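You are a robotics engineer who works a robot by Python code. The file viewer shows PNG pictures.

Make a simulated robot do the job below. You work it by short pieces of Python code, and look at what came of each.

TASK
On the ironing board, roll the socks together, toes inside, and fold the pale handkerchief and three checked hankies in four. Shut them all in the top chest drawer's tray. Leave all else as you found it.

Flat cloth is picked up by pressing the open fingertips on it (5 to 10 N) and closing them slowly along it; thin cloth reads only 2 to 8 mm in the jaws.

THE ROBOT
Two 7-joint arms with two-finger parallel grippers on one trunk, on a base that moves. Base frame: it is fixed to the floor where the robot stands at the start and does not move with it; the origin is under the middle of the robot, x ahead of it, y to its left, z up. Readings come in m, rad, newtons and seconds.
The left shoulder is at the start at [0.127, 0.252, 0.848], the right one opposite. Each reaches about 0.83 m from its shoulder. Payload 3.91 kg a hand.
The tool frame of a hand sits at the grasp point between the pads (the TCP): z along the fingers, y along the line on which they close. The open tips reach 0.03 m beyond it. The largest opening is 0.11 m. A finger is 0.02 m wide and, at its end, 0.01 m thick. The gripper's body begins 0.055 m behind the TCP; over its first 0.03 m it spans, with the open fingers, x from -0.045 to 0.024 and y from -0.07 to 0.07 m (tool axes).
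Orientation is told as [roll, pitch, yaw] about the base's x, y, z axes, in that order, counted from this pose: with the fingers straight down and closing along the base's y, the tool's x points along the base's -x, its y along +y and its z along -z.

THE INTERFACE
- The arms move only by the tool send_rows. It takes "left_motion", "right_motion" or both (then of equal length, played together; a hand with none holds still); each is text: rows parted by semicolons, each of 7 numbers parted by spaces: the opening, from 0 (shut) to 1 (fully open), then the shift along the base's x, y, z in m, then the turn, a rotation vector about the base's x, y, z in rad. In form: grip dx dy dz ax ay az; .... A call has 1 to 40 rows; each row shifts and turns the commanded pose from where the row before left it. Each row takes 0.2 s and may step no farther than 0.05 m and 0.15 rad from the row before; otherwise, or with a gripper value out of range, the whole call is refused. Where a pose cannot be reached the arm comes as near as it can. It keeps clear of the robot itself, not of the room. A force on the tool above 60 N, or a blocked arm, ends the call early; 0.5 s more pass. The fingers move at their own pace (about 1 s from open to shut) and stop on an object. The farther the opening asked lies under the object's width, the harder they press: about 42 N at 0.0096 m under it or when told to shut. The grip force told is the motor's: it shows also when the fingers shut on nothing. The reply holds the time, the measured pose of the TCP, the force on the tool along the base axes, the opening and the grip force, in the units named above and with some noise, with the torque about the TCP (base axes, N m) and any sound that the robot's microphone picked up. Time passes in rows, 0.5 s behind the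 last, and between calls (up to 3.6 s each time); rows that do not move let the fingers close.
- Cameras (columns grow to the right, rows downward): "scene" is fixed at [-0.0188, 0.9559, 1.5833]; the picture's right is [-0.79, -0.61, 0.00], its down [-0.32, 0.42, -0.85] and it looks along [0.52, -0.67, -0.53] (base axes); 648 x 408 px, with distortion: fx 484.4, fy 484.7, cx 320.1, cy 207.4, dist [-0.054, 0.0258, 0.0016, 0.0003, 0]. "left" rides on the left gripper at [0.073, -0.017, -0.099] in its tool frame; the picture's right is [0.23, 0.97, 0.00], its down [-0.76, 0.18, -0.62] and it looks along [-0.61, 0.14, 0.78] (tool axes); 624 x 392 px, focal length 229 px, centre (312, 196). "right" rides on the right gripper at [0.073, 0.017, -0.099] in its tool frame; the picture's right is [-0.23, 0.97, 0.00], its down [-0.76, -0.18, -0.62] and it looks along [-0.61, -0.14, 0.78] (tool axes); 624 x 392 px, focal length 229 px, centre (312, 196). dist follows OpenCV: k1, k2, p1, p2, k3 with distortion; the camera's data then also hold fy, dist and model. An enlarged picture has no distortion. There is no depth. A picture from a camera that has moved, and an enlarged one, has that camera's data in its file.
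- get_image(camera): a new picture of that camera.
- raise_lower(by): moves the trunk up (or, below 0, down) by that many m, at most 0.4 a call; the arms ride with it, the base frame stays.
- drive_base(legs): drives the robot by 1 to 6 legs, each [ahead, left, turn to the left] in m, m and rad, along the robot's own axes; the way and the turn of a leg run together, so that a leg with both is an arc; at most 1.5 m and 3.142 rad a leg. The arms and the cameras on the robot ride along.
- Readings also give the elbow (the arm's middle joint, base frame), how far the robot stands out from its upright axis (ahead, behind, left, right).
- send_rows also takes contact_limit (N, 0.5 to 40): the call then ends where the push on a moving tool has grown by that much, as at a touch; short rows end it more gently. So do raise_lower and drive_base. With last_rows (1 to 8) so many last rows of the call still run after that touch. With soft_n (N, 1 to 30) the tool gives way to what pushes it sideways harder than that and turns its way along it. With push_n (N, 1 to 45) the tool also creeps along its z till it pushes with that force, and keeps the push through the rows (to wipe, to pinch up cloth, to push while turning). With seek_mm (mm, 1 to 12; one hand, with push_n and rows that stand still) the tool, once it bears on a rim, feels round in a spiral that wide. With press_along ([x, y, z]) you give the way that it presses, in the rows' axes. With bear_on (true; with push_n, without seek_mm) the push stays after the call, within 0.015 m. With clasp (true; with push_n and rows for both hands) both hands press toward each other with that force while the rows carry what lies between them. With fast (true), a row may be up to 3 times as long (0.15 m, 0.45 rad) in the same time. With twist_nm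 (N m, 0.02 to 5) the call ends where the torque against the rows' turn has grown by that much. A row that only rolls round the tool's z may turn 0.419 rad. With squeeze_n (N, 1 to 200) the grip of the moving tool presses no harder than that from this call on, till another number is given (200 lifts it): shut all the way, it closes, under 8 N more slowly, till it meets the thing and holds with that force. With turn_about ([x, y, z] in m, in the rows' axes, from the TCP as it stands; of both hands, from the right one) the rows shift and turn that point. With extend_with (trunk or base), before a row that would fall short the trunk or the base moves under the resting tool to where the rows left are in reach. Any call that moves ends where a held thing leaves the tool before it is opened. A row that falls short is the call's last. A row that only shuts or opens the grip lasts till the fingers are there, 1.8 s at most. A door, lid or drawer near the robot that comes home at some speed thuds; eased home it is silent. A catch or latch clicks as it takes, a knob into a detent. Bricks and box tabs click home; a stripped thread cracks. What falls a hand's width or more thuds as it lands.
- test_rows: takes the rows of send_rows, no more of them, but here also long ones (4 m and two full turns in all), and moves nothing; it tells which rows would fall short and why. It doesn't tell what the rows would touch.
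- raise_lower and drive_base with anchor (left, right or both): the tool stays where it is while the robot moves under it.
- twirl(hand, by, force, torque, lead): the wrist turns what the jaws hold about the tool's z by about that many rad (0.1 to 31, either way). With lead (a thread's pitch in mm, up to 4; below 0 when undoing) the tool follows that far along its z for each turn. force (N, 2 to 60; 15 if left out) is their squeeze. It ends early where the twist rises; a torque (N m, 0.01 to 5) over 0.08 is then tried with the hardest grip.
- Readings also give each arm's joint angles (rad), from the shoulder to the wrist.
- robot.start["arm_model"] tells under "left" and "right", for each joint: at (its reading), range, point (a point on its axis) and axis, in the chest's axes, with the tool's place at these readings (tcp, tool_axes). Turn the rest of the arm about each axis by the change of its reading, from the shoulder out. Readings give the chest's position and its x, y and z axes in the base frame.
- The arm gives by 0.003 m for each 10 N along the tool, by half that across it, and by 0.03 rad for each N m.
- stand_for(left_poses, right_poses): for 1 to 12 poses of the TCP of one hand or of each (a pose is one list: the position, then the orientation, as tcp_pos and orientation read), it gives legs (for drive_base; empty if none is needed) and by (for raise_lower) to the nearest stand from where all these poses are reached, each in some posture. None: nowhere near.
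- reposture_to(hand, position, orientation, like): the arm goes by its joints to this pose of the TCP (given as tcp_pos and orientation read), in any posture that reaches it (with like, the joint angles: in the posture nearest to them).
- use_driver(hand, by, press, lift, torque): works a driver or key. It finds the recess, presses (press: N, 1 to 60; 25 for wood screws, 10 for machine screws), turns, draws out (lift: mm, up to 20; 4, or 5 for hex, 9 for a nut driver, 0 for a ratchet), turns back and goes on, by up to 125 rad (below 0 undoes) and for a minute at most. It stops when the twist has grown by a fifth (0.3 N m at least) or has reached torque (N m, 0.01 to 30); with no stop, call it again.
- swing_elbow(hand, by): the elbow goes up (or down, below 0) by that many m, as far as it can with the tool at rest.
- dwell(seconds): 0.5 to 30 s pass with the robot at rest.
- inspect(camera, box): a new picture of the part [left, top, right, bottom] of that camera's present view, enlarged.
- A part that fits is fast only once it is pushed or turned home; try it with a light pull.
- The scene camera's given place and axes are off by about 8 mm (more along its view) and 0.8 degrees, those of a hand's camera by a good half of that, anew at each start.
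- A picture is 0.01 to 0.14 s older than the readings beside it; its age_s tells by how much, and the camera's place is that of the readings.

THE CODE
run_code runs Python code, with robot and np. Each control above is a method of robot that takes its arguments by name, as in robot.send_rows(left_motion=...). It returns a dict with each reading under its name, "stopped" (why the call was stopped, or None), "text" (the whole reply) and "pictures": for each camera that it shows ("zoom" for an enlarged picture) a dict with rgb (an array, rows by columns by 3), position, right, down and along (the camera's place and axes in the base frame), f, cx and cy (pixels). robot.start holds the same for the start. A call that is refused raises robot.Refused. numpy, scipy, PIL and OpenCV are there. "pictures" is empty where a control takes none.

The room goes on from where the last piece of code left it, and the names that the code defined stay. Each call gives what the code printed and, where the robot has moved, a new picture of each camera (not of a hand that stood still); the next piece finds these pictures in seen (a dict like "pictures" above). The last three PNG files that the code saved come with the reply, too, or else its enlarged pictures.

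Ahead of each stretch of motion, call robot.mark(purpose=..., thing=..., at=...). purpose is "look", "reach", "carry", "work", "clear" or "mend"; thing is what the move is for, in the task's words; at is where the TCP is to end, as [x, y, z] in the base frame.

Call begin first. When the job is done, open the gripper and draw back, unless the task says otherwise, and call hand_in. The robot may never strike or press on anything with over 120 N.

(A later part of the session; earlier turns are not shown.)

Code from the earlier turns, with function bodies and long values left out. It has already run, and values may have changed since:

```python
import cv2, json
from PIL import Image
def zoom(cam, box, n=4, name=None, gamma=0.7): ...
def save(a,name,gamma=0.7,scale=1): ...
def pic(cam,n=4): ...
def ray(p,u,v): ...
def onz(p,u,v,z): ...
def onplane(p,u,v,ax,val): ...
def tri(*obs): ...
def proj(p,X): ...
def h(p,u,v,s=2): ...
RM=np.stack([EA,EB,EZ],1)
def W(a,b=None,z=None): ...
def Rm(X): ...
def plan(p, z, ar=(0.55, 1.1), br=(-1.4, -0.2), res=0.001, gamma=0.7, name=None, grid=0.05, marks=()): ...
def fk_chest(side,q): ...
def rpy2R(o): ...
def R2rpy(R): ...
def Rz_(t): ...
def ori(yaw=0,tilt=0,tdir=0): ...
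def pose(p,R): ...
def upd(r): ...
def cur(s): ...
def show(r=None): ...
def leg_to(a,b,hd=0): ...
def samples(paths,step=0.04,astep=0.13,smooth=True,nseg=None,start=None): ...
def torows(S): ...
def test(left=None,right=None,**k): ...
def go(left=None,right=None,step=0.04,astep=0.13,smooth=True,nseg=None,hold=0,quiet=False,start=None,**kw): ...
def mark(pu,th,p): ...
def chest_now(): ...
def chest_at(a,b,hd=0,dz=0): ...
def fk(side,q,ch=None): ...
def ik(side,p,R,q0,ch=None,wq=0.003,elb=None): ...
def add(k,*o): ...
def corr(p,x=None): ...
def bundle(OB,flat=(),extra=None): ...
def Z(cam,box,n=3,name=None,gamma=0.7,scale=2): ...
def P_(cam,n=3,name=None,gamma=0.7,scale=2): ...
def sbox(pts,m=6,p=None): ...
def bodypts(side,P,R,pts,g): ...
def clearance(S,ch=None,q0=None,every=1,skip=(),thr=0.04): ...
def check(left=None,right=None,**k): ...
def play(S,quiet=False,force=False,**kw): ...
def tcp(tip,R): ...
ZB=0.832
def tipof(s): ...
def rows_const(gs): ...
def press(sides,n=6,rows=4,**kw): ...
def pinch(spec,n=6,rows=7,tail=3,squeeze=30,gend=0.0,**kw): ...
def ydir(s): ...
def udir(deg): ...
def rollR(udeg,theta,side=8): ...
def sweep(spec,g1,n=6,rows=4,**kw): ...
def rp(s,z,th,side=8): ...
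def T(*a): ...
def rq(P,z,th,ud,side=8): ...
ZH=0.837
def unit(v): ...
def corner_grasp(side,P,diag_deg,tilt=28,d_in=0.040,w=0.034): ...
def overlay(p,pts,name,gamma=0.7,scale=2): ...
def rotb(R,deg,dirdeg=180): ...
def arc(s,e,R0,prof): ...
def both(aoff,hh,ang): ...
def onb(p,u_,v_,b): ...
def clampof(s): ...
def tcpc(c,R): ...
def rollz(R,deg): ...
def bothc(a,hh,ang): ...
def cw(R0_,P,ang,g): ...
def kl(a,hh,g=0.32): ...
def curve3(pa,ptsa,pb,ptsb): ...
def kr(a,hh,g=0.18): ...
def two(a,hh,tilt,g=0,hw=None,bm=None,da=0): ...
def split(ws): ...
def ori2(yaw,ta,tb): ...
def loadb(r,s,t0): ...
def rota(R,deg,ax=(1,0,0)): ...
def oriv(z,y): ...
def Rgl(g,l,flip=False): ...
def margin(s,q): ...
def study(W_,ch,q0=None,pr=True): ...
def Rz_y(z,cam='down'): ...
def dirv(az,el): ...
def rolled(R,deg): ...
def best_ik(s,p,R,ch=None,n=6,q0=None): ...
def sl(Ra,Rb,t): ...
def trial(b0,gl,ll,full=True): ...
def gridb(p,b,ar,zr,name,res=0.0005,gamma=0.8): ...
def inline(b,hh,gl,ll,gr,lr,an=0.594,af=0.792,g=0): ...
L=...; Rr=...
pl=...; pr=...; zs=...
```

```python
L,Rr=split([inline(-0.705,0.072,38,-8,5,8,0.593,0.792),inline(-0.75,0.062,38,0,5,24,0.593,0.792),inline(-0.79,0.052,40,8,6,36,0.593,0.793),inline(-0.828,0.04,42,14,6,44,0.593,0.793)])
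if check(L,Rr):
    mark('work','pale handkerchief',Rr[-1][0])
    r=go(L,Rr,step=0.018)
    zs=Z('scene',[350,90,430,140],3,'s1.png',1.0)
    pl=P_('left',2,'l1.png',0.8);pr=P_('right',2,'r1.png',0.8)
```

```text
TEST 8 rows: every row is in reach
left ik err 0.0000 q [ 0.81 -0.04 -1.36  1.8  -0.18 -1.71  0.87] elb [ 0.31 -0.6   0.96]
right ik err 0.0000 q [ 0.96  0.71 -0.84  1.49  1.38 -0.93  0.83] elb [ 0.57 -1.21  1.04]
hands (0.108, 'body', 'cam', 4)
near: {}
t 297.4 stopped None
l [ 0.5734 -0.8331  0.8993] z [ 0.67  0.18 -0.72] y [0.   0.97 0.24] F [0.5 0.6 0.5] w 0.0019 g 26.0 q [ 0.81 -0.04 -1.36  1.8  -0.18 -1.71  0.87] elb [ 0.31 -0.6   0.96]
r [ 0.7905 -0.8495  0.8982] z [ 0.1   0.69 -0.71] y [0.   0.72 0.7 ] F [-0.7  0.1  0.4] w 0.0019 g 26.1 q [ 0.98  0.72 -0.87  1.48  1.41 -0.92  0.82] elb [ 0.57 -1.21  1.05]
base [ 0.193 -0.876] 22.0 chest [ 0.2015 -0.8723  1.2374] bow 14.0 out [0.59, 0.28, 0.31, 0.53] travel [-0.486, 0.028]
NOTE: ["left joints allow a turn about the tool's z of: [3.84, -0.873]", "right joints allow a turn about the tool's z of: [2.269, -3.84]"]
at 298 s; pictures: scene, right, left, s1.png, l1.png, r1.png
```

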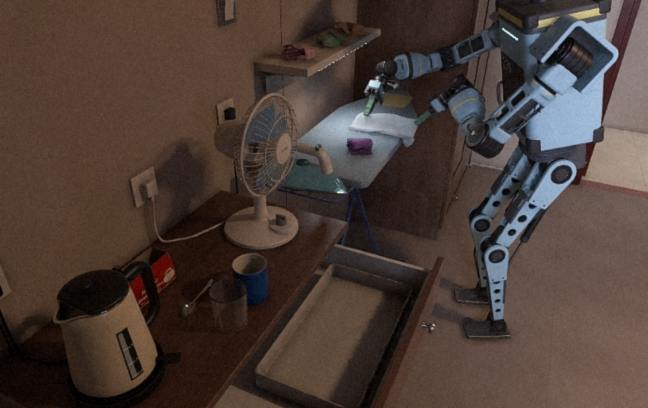

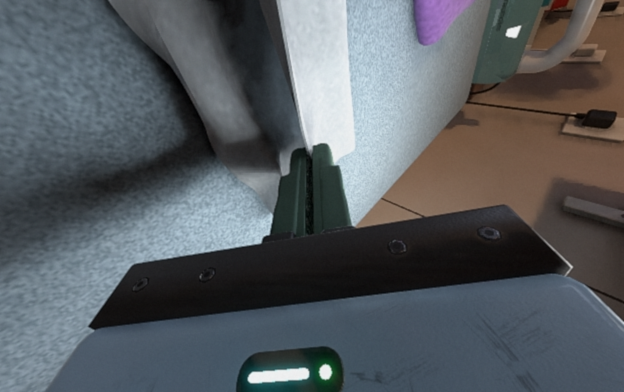

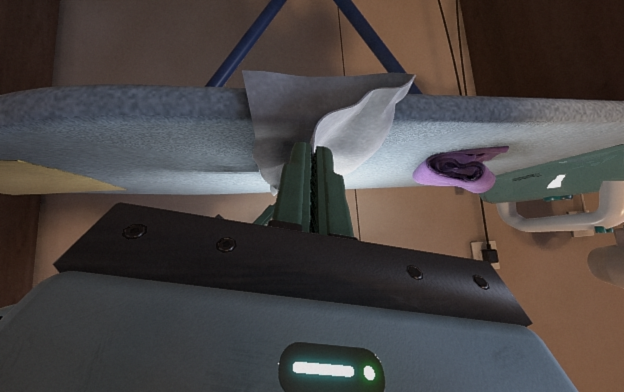

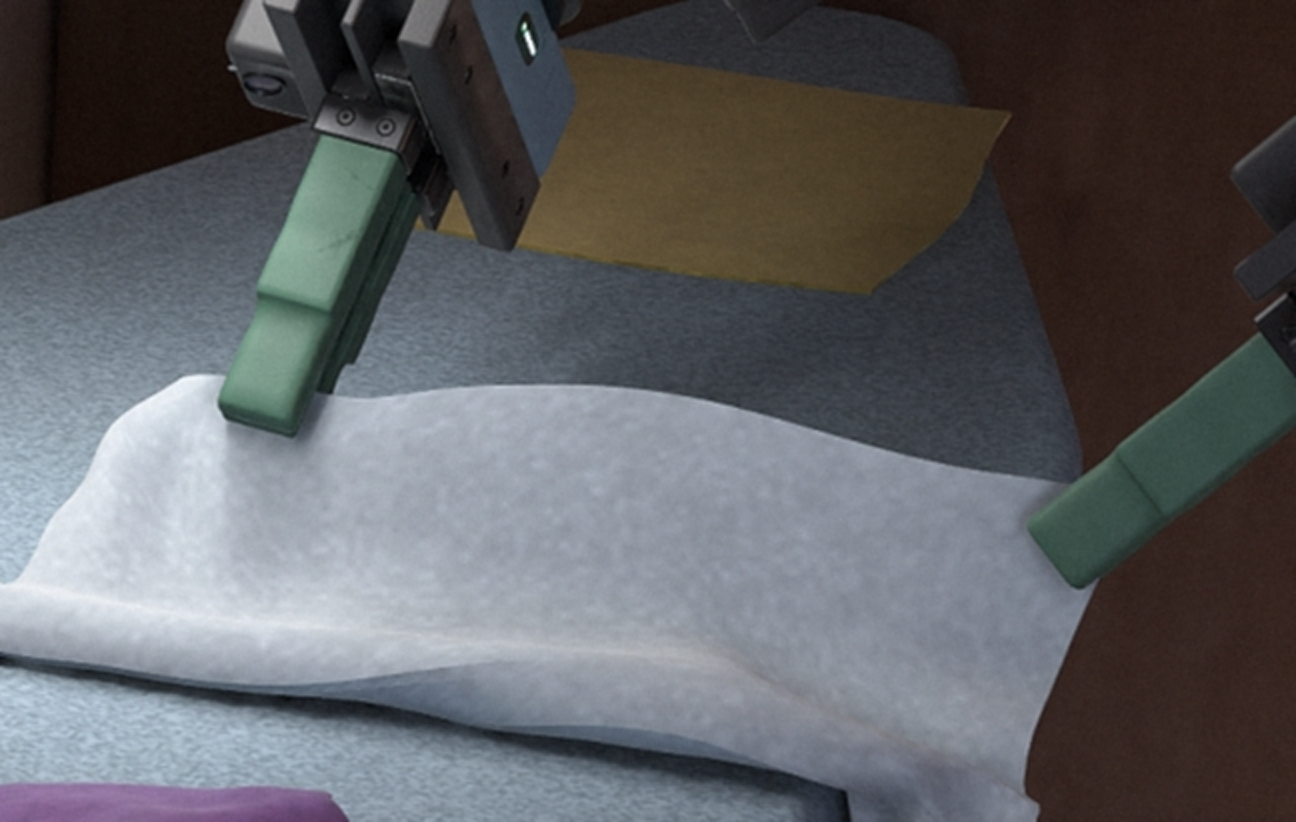

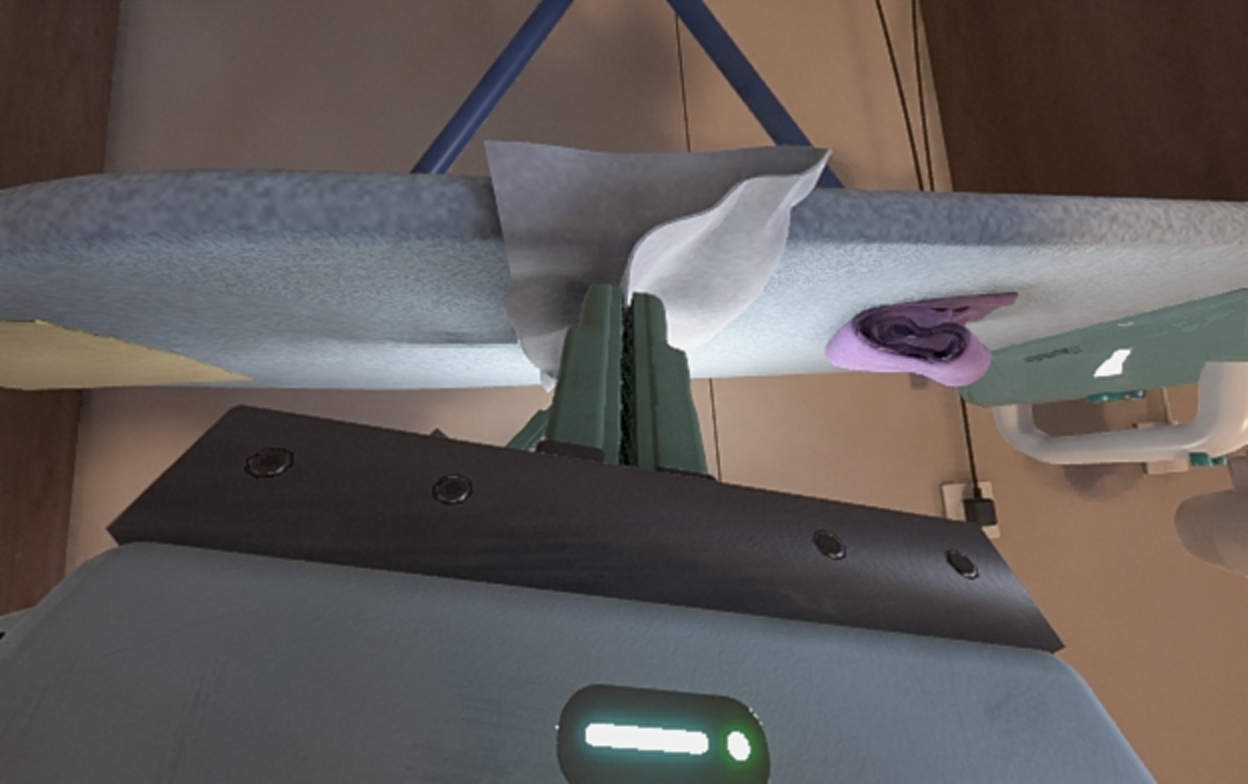

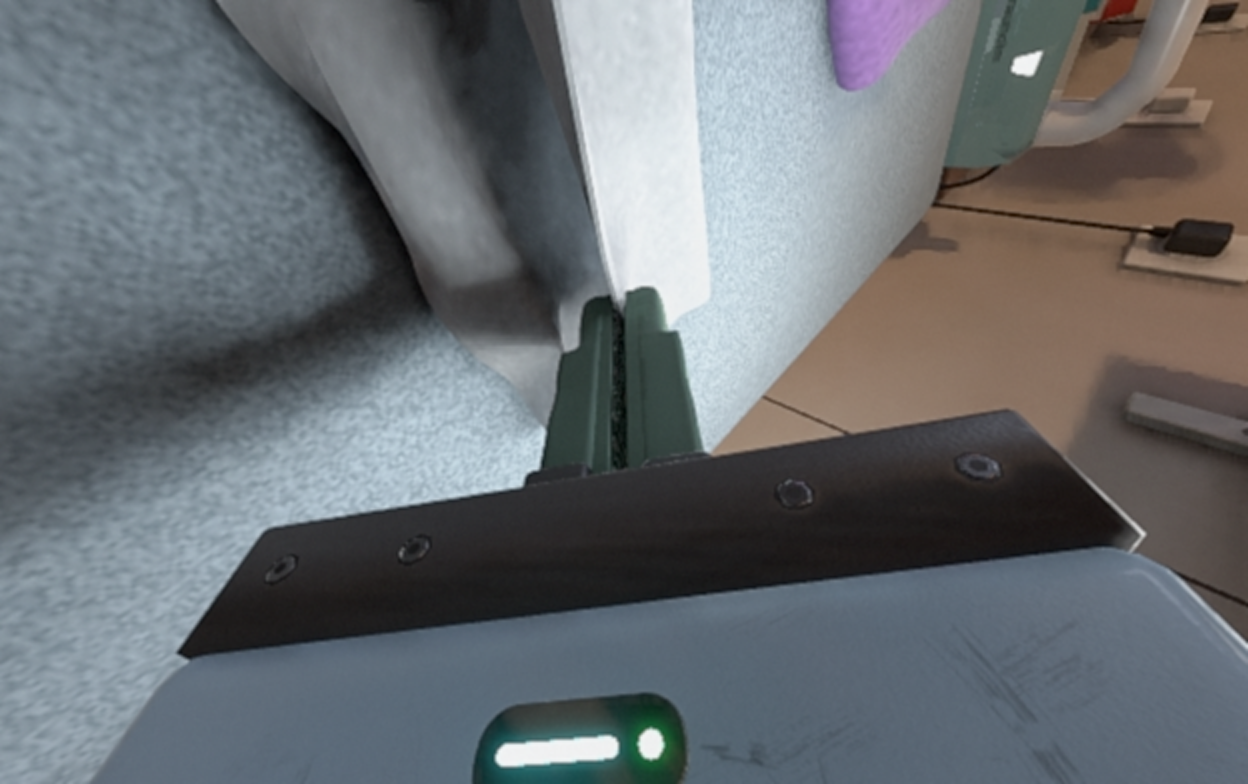

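```python
def ona(p,u,v,a):
    o,d=ray(p,u,v) if False else (p['position'],None)
    X0=Rm(p['position']);X1=Rm(onz(p,u,v,X0[2]-0.1));return X0+(X1-X0)*(a-X0[0])/(X1[0]-X0[0])
print('cam',Rm(pl['position']))
for a in (0.58,0.59): print(a,'corner',ona(pl,486/2,142/2,a),'foldend',ona(pl,830/2,150/2,a))
print('S',[Rm(onz(zs,u/2,v/2,ZB+0.004))[:2] for u,v in [(5,658),(300,697),(500,728),(700,757),(840,790)]])
print('edge L',[Rm(onz(pl,u/2,v/2,ZH))[:2] for u,v in [(505,260),(510,310)]],'edge R',[Rm(onz(pr,u/2,v/2,ZH+0.004))[:2] for u,v in [(220,5),(340,130),(430,305),(480,360)]])
zs2=Z('scene',[385,110,430,150],3,'s1.png',1.0)
```

```text
cam [ 0.4526 -0.8567  0.9195]
0.58 corner [ 0.58   -0.8689  0.8252] foldend [ 0.58   -0.7563  0.8227]
0.59 corner [ 0.59   -0.8699  0.8178] foldend [ 0.59   -0.7484  0.815 ]
S [array([ 0.8296, -0.7459]), array([ 0.7556, -0.7545]), array([ 0.7055, -0.7576]), array([ 0.6564, -0.7617]), array([ 0.6204, -0.7573])]
edge L [array([ 0.635 , -0.8685]), array([ 0.6981, -0.8711])] edge R [array([ 0.7018, -0.8695]), array([ 0.7259, -0.8623]), array([ 0.7719, -0.8662]), array([ 0.797 , -0.8619])]
at 298 s; pictures: s1.png
```

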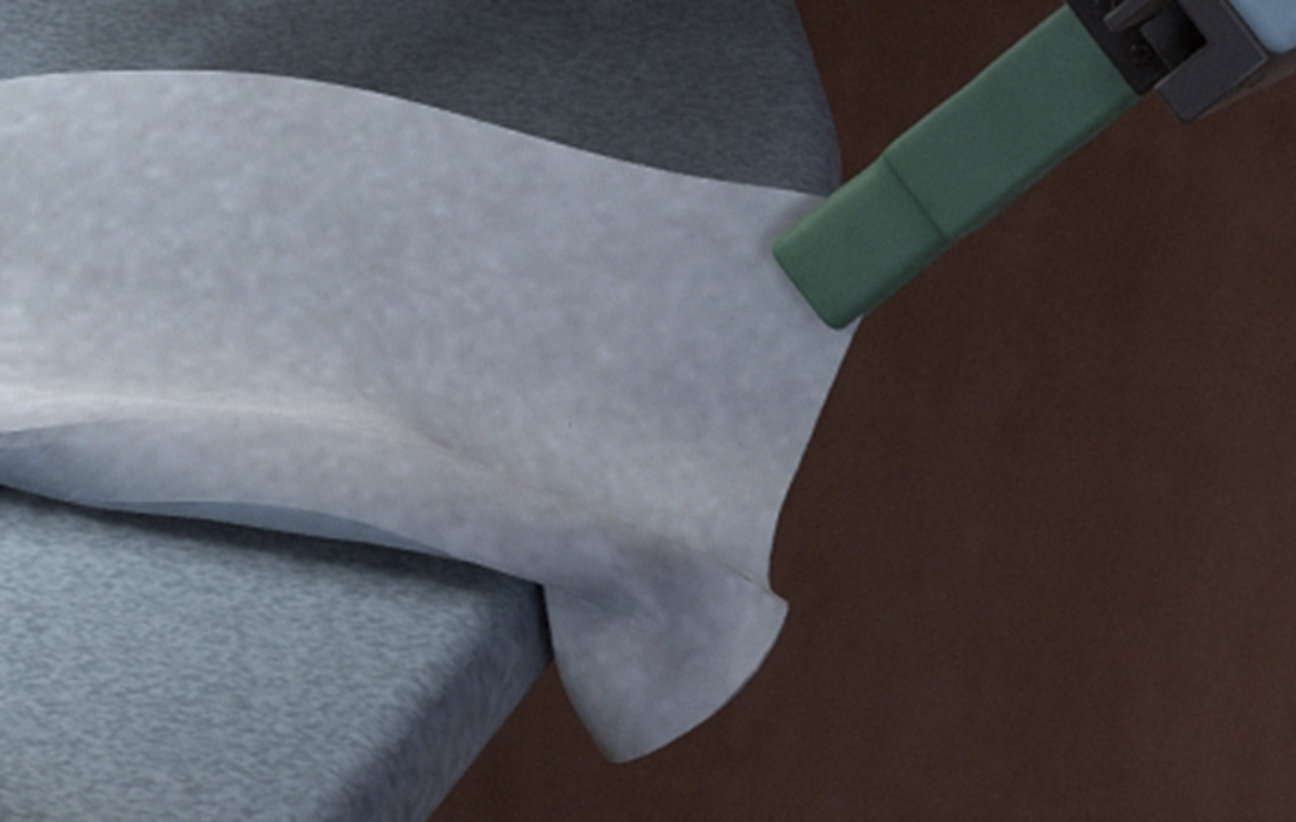

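```python
Rl,Rr_=Rgl(46,20),Rgl(6,48)
zl_,zr_=RM.T@Rl[:,2],RM.T@Rr_[:,2]
pL,pR=np.array([0.596,-0.847,ZH+0.016]),np.array([0.795,-0.848,ZH+0.023])
L=[(tcp(pL,Rl),Rl,0)];Rr=[(tcp(pR,Rr_),Rr_,0)]
L2=[(tcp(pL,Rl),Rl,0.2),(tcp(pL-0.03*zl_+[0,-0.008,0],Rl),Rl,0.3),(tcp(pL-0.07*zl_+[0,0,0.0],Rl),Rl,0.4)]
Rr2=[(tcp(pR,Rr_),Rr_,0.15),(tcp(pR-0.03*zr_+[0,-0.004,-0.003],Rr_),Rr_,0.2),(tcp([0.77,-0.88,ZH+0.10],Rgl(6,25)),Rgl(6,25),0.2)]
if check(L+L2,Rr+Rr2):
    r=go(L,Rr,step=0.012,quiet=True)
    mark('clear','pale handkerchief',Rr2[-1][0])
    r=go(L2,Rr2,nseg=[2,2,3],squeeze_n=200)
    zs=Z('scene',[345,95,430,148],3,'s1.png',1.0)
    pl=P_('left',2,'l1.png',0.8);pr=P_('right',2,'r1.png',0.8)
```

```text
TEST 7 rows: every row is in reach
left ik err 0.0000 q [ 0.78 -0.12 -1.51  1.86 -0.34 -1.89  0.87] elb [ 0.31 -0.63  0.95]
right ik err 0.0000 q [ 1.14  0.82 -0.93  1.73  1.25 -1.31  1.13] elb [ 0.59 -1.23  1.09]
hands (0.114, 'body', 'cam', 0)
near: {('right', 'board'): (0.031, 'body', 2)}
t 300.7 stopped None
l [ 0.5239 -0.8698  0.9182] z [ 0.72  0.23 -0.66] y [0.   0.94 0.34] F [0.3 0.8 0.8] w 0.0442 g 0.2 q [ 0.78 -0.11 -1.5   1.87 -0.34 -1.88  0.87] elb [ 0.31 -0.63  0.95]
r [ 0.7671 -0.8911  0.9642] z [ 0.1   0.42 -0.9 ] y [-0.    0.91  0.42] F [ 0.2 -0.3  0.5] w 0.0218 g 0.0 q [ 1.16  0.83 -0.96  1.73  1.26 -1.29  1.13] elb [ 0.59 -1.23  1.1 ]
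base [ 0.193 -0.876] 22.0 chest [ 0.2014 -0.8724  1.2376] bow 14.0 out [0.56, 0.28, 0.31, 0.56] travel [-0.486, 0.028]
NOTE: ["left joints allow a turn about the tool's z of: [2.967, -0.524]", "right joints allow a turn about the tool's z of: [1.92, -4.189]"]
at 301 s; pictures: scene, right, left, s1.png, l1.png, r1.png
```

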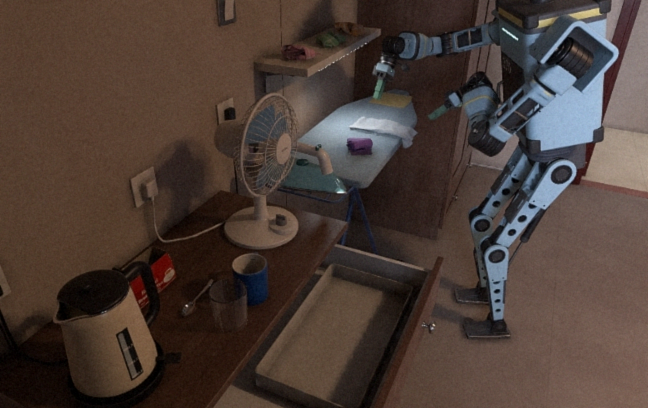

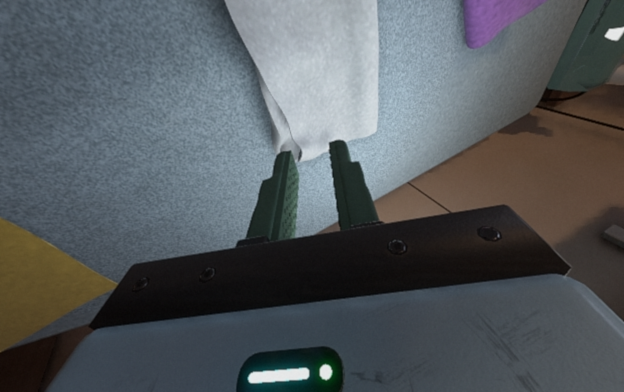

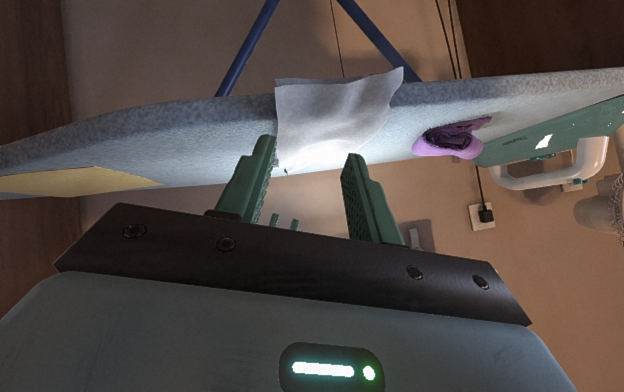

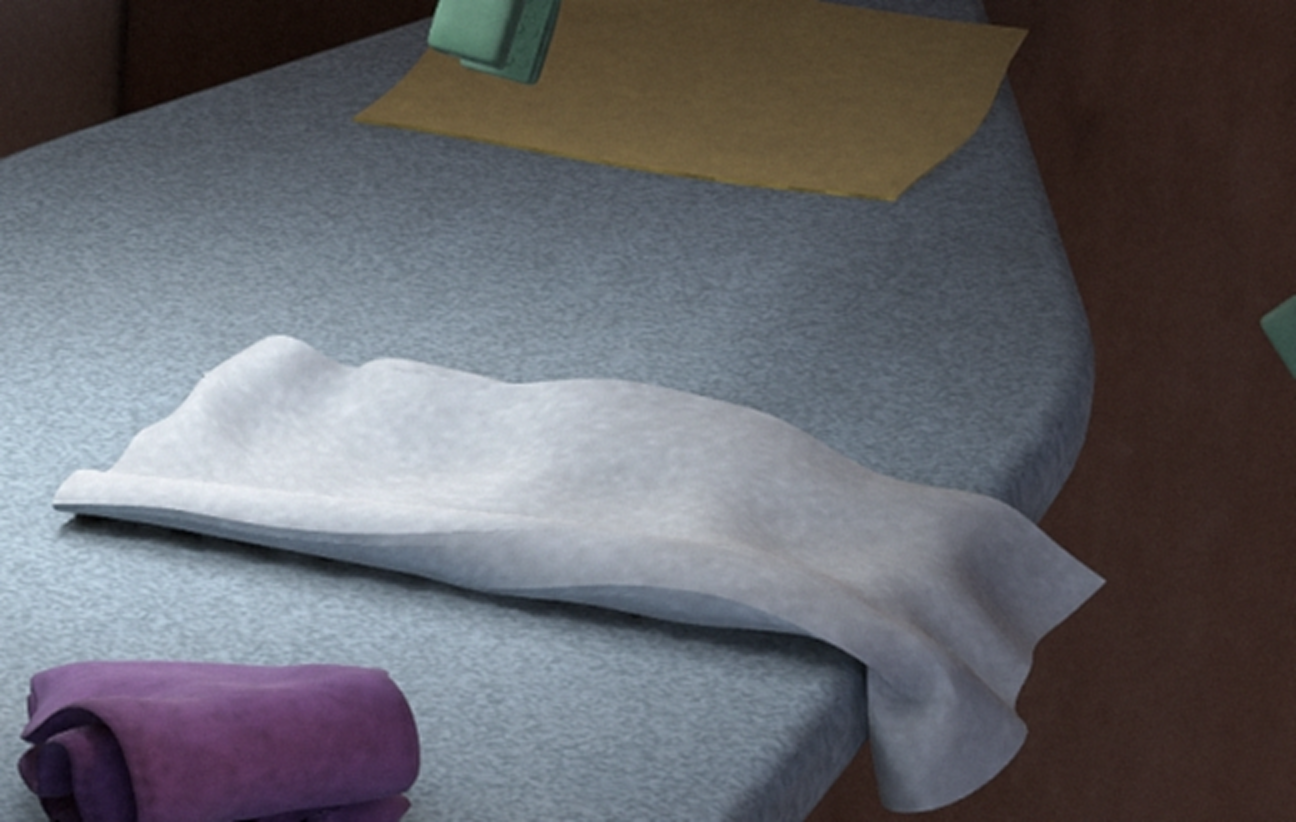

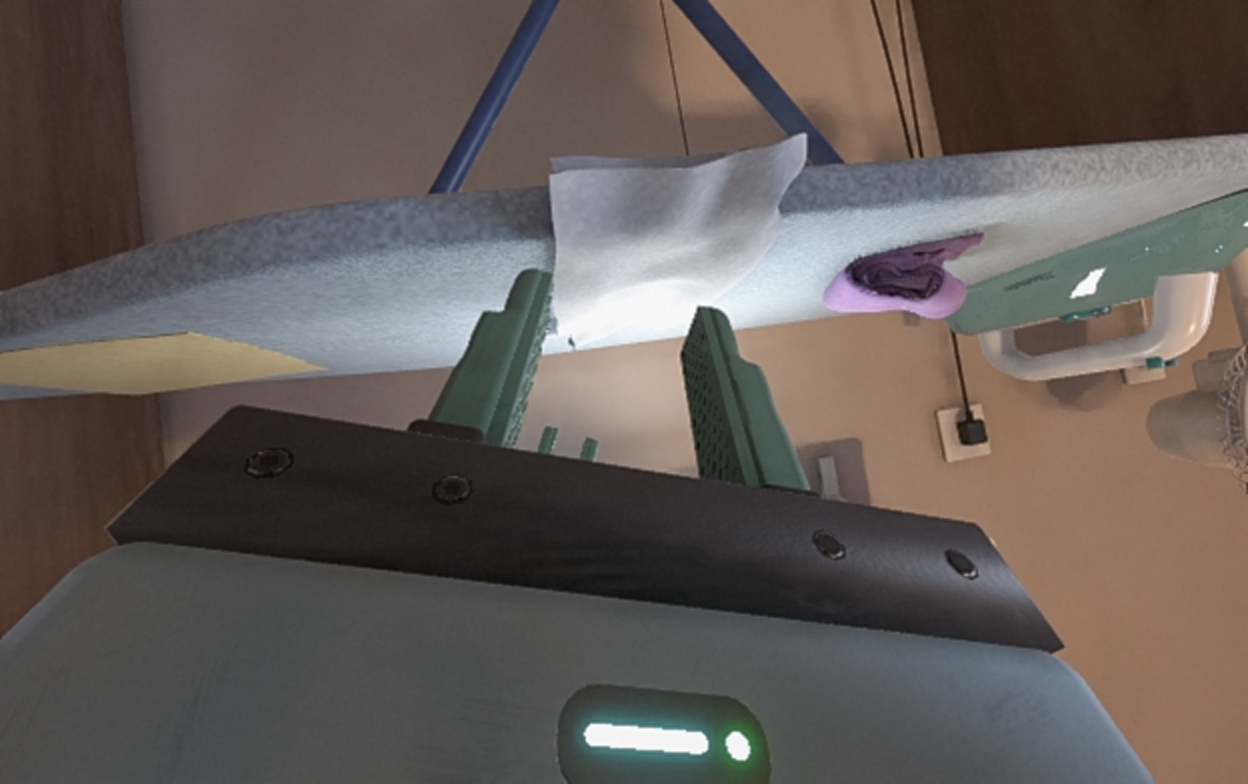

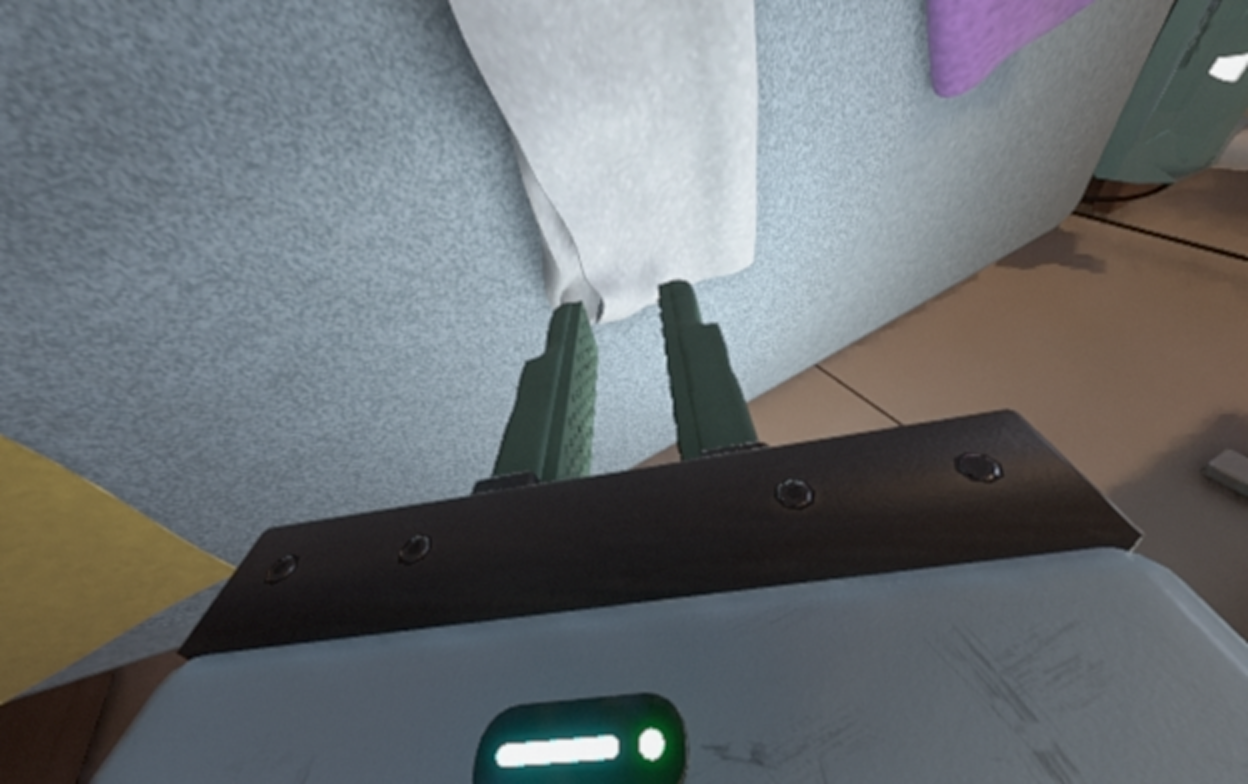

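```python
print('top corner',T(h(zs,1105,581),h(pl,552,172)))
print('fold end',T(h(zs,893,808),h(pl,806,135)))
print('edge pt',T(h(zs,1027,733),h(pl,735,155)))
print('lower corner',onb(pl,552/2,158/2,-0.869))
print('far fold end',T(h(zs,55,506),h(pr,753,265)),'far curl',T(h(zs,280,337),h(pr,603,322)))
print('board side',[ona(pl,u/2,v/2,0.607) for u,v in [(500,190),(850,165)]])
def Rend(pitch,az):
    """left hand on the strip's end: jaws across the cloth, tool in the cloth's plane at az, pitched down about b"""
    R=oriv(dirv(az,0),[0,0,1]);return rota(R,pitch,(0,1,0))
for sy in (1,-1):
    def Rend(pitch,az):
        R=oriv(dirv(az,0),[0,0,sy]);return rota(R,pitch,(0,1,0))
    print(sy,'camera side',(RM.T@Rend(0,-30)[:,0]).round(2))
    bm=-0.808
    L=[(tcp([a,bm,ZH+hh],Rend(pt,-30)),Rend(pt,-30),0.5) for a,hh,pt in [(0.57,-0.01,0),(0.603,-0.005,0),(0.59,0.04,15),(0.52,0.10,40),(0.58,0.125,65),(0.65,0.085,85),(0.69,0.03,100)]]
    check(L,None)
```

```text
top corner (array([ 0.5886, -0.8753,  0.8208]), [0.0001, 0.0001])
fold end (array([ 0.6055, -0.7442,  0.8037]), [0.0021, 0.0021])
edge pt (array([ 0.5875, -0.7906,  0.8152]), [0.0039, 0.0039])
lower corner [ 0.6425 -0.869   0.7819]
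far fold end (array([ 0.8423, -0.7559,  0.8419]), [0.0015, 0.0015]) far curl (array([ 0.8199, -0.8618,  0.8563]), [0.0021, 0.0021])
board side [array([ 0.607 , -0.8981,  0.8169]), array([ 0.607 , -0.7201,  0.8184])]
1 camera side [0.5  0.87 0.  ]
TEST 32 rows: every row is in reach
left ik err 0.0002 q [ 1.77 -0.32 -2.57  0.62 -0.08  1.1   1.63] elb [ 0.46 -0.63  1.19]
right ik err 0.0000 q [ 1.16  0.83 -0.96  1.73  1.26 -1.29  1.13] elb [ 0.59 -1.23  1.1 ]
hands (0.06, 'body', 'body', 30)
near: {}
-1 camera side [-0.5  -0.87  0.  ]
TEST 33 rows: every row is in reach
left ik err 0.0001 q [ 1.24 -0.29 -0.72  0.62  1.01 -1.59  1.88] elb [ 0.42 -0.63  1.08]
right ik err 0.0000 q [ 1.16  0.83 -0.96  1.73  1.26 -1.29  1.13] elb [ 0.59 -1.23  1.1 ]
hands (0.026, 'cam', 'body', 34)
near: {}
at 301 s; pictures: scene
```

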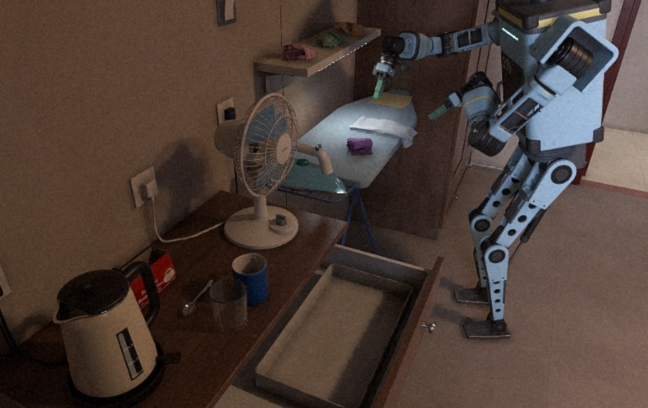

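```python
def Rend(pitch,az,sy=1):
    return rota(oriv(dirv(az,0),[0,0,sy]),pitch,(0,1,0))
RK=ori(0,3,0)
RLc=cur('left')[1];Rl=Rend(0,-25)
L=[(tcp([0.545,-0.825,ZH+0.02],sl(RLc,Rl,0.6)),sl(RLc,Rl,0.6),0.5),(tcp([0.565,-0.80,ZH-0.012],Rl),Rl,0.55)]
Rr=[(tcp([0.72,-0.812,ZH+0.05],RK),RK,0.72),(tcp([0.713,-0.803,ZH+0.005],RK),RK,0.72)]
if check(L,Rr):
    mark('reach','pale handkerchief',L[-1][0])
    r=go(L,Rr,step=[0.03,0.015],quiet=True)
    r=press(['right'],3,2)
    zs=Z('scene',[375,110,430,150],3,'s1.png',1.0)
    pl=P_('left',3,'l1.png',0.7)
```

```text
TEST 14 rows: every row is in reach
left ik err 0.0000 q [ 1.26  0.21 -2.37  1.65 -1.1  -1.27  0.74] elb [ 0.35 -0.49  1.04]
right ik err 0.0000 q [ 1.26  0.42 -1.25  1.46  1.01 -1.57  1.35] elb [ 0.61 -1.1   1.07]
hands (0.111, 'fing', 'cam', 14)
near: {}
t 305.0 stopped None
l [ 0.5376 -0.7874  0.8255] z [ 0.9  -0.43  0.01] y [-0.01  0.    1.  ] F [0.1 0.6 0.9] w 0.0608 g 0.1 q [ 1.13  0.32 -2.17  1.64 -1.24 -1.11  0.67] elb [ 0.32 -0.47  1.01]
r [ 0.7113 -0.8033  0.8704] z [ 0.05  0.   -1.  ] y [-0.  1.  0.] F [-0.5  0.   2.3] w 0.079 g 0.0 q [ 1.24  0.42 -1.24  1.46  1.   -1.57  1.34] elb [ 0.61 -1.1   1.07]
base [ 0.193 -0.876] 22.0 chest [ 0.2013 -0.8725  1.2376] bow 14.0 out [0.55, 0.28, 0.4, 0.44] travel [-0.486, 0.028]
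NOTE: ["right joints allow a turn about the tool's z of: [2.443, -4.363]"]
{'right': array([ 0.7129, -0.8033,  0.8404])}
at 305 s; pictures: scene, right, left, s1.png, l1.png
```

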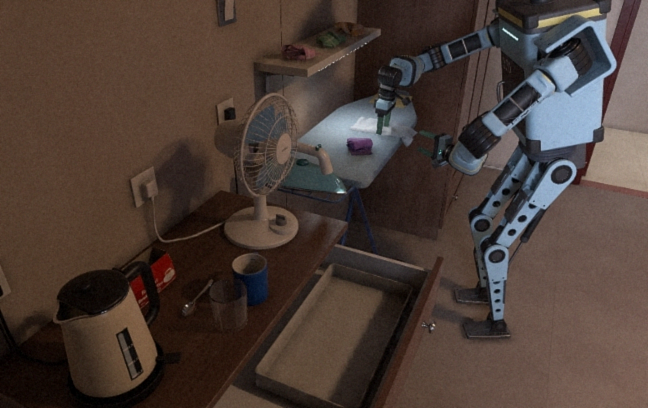

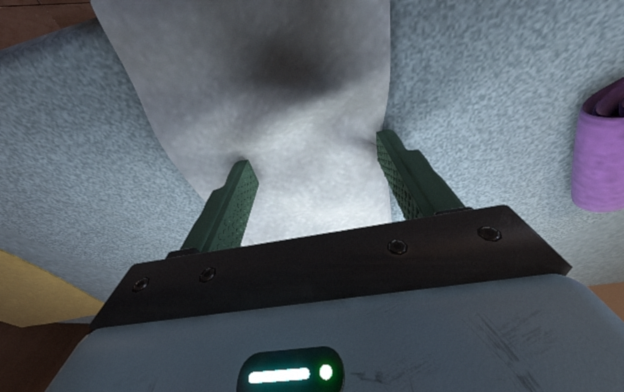

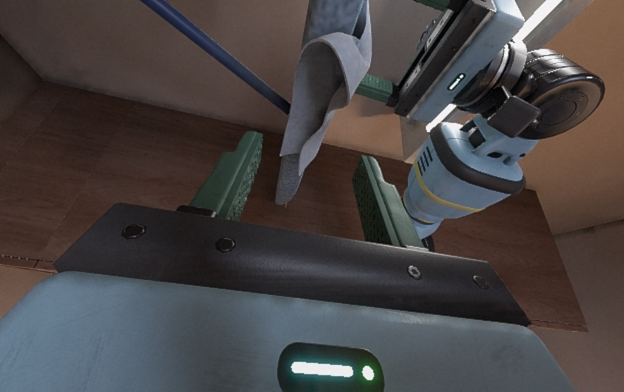

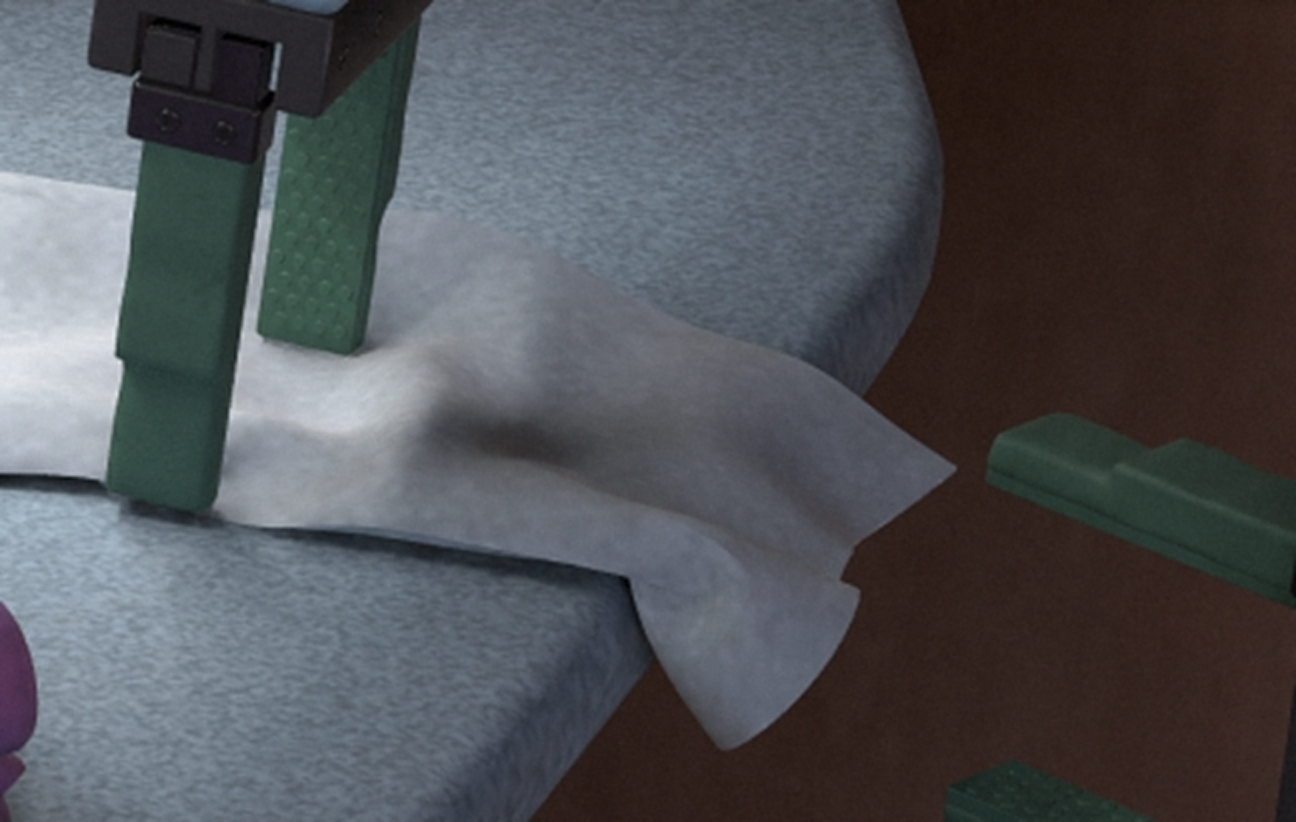

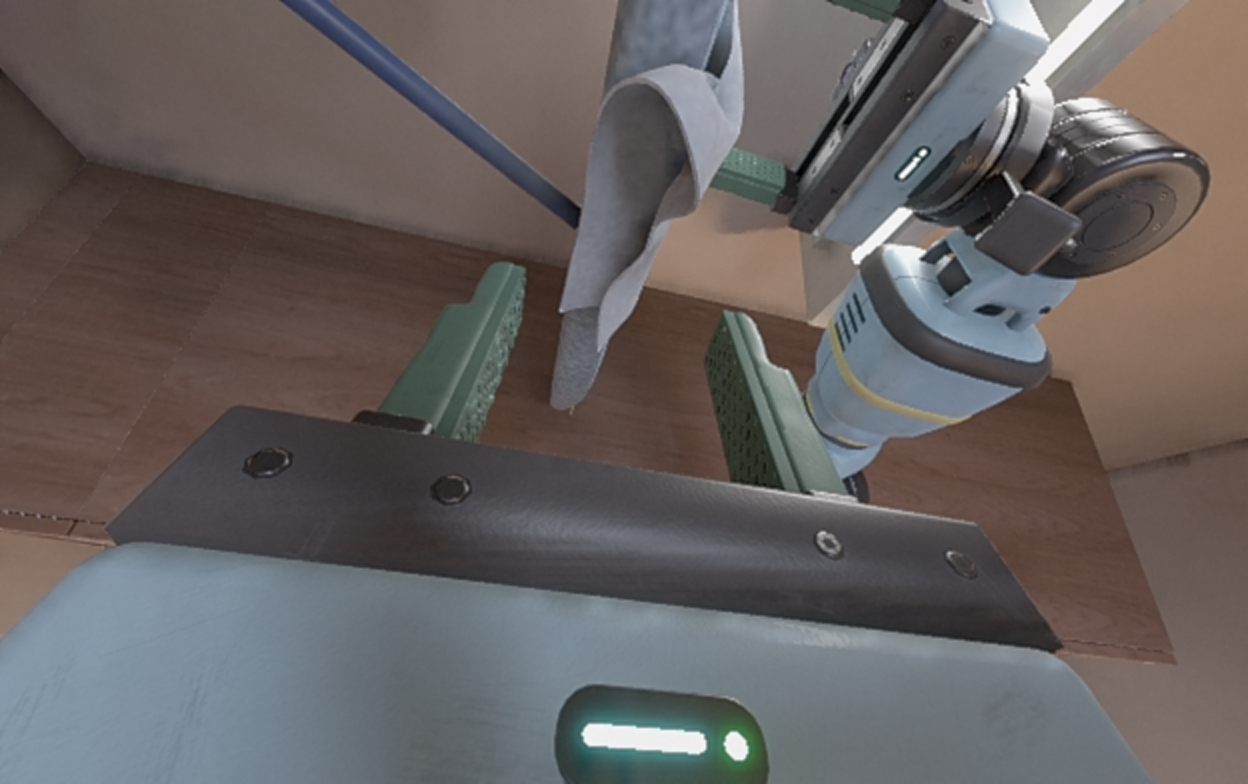

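```python
print('cam',Rm(pl['position']))
print('top corner',T(h(zs,956,467),h(pl,601,352)))
print('lower corner',onb(pl,560/2,312/2,-0.869))
print('fold end',T(h(zs,728,749),h(pl,603,103)))
for uv,b in [((574,250),-0.835),((585,190),-0.80),((592,150),-0.775)]:
    for a in (0.595,0.602): print(uv,ona(pl,uv[0]/2,uv[1]/2,a))
print('board lower edge',[ona(pl,u/2,v/2,0.612) for u,v in [(618,5),(605,80),(560,340)]],'upper',[ona(pl,u/2,v/2,0.618) for u,v in [(725,5),(708,60)]])
print('scene board side',[Rm(onz(zs,u/2,v/2,0.812)) for u,v in [(540,815),(650,665),(880,370)]],[Rm(onz(zs,u/2,v/2,0.832)) for u,v in [(450,790),(620,580),(805,350)]])
```

```text
cam [ 0.4781 -0.6781  0.8062]
top corner (array([ 0.5877, -0.8621,  0.8246]), [0.0023, 0.0023])
lower corner [ 0.6122 -0.869   0.8012]
fold end (array([ 0.5996, -0.7548,  0.8057]), [0.0014, 0.0014])
(574, 250) [ 0.595  -0.8053  0.8035]
(574, 250) [ 0.602  -0.813   0.8033]
(585, 190) [ 0.595  -0.7787  0.8038]
(585, 190) [ 0.602  -0.7847  0.8037]
(592, 150) [ 0.595  -0.7648  0.8039]
(592, 150) [ 0.602  -0.77    0.8038]
board lower edge [array([ 0.612 , -0.7374,  0.804 ]), array([ 0.612 , -0.7553,  0.8039]), array([ 0.612 , -0.8946,  0.8035])] upper [array([ 0.618 , -0.7332,  0.83  ]), array([ 0.618 , -0.7461,  0.8306])]
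scene board side [array([ 0.6197, -0.7003,  0.812 ]), array([ 0.6207, -0.7752,  0.812 ]), array([ 0.6203, -0.9389,  0.812 ])] [array([ 0.6265, -0.6608,  0.832 ]), array([ 0.626 , -0.7664,  0.832 ]), array([ 0.6256, -0.8936,  0.832 ])]
at 305 s; pictures: none, as the robot has not moved
```

```python
def lowpad(P,R,g,sy=1):
    """TCP for the lower pad's tip edge at P"""
    Rr=RM.T@R;return (np.array(P,float)-Rr@[0,-sy*g*0.11/2,0.03],R,g)
bm=-0.808
Ru=Rend(-15,-25)
L=[lowpad([0.595,bm+0.004,0.793],Ru,0.48),lowpad([0.613,bm,0.796],Ru,0.45),lowpad([0.612,bm,0.806],Ru,0.45),lowpad([0.606,bm,0.814],Ru,0.42),lowpad([0.604,bm,0.823],Rend(-10,-25),0.38)]
if check(L,None):
    mark('reach','pale handkerchief',L[-1][0])
    r=go(L,None,step=[0.015,0.01,0.006,0.006,0.006],contact_limit=6)
    zs=Z('scene',[385,115,430,150],3,'s1.png',1.0)
    zl=Z('left',[220,10,420,190],3,'l1.png',0.7)
```

```text
TEST 6 rows: every row is in reach
left ik err 0.0000 q [ 1.14  0.22 -2.17  1.47 -1.33 -1.18  0.75] elb [ 0.33 -0.49  1.01]
right ik err 0.0000 q [ 1.25  0.41 -1.24  1.46  1.   -1.57  1.34] elb [ 0.61 -1.1   1.07]
hands (0.089, 'fing', 'cam', 6)
near: {}
t 308.8 stopped None
l [ 0.5737 -0.7959  0.839 ] z [ 0.9  -0.42  0.16] y [-0.17 -0.    0.98] F [-0.   0.4  0.7] w 0.041 g 0.1 q [ 1.12  0.23 -2.14  1.47 -1.35 -1.16  0.73] elb [ 0.33 -0.49  1.01]
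r [ 0.7113 -0.8033  0.8703] z [ 0.06 -0.   -1.  ] y [-0.  1. -0.] F [ 0.1 -0.   2.2] w 0.079 g 0.0 q [ 1.24  0.41 -1.24  1.46  1.   -1.57  1.34] elb [ 0.61 -1.1   1.07]
base [ 0.193 -0.876] 22.0 chest [ 0.2009 -0.8729  1.2381] bow 13.9 out [0.55, 0.28, 0.38, 0.44] travel [-0.486, 0.028]
NOTE: ["left joints allow a turn about the tool's z of: [3.84, -2.269]"]
at 309 s; pictures: scene, left, s1.png, l1.png
```

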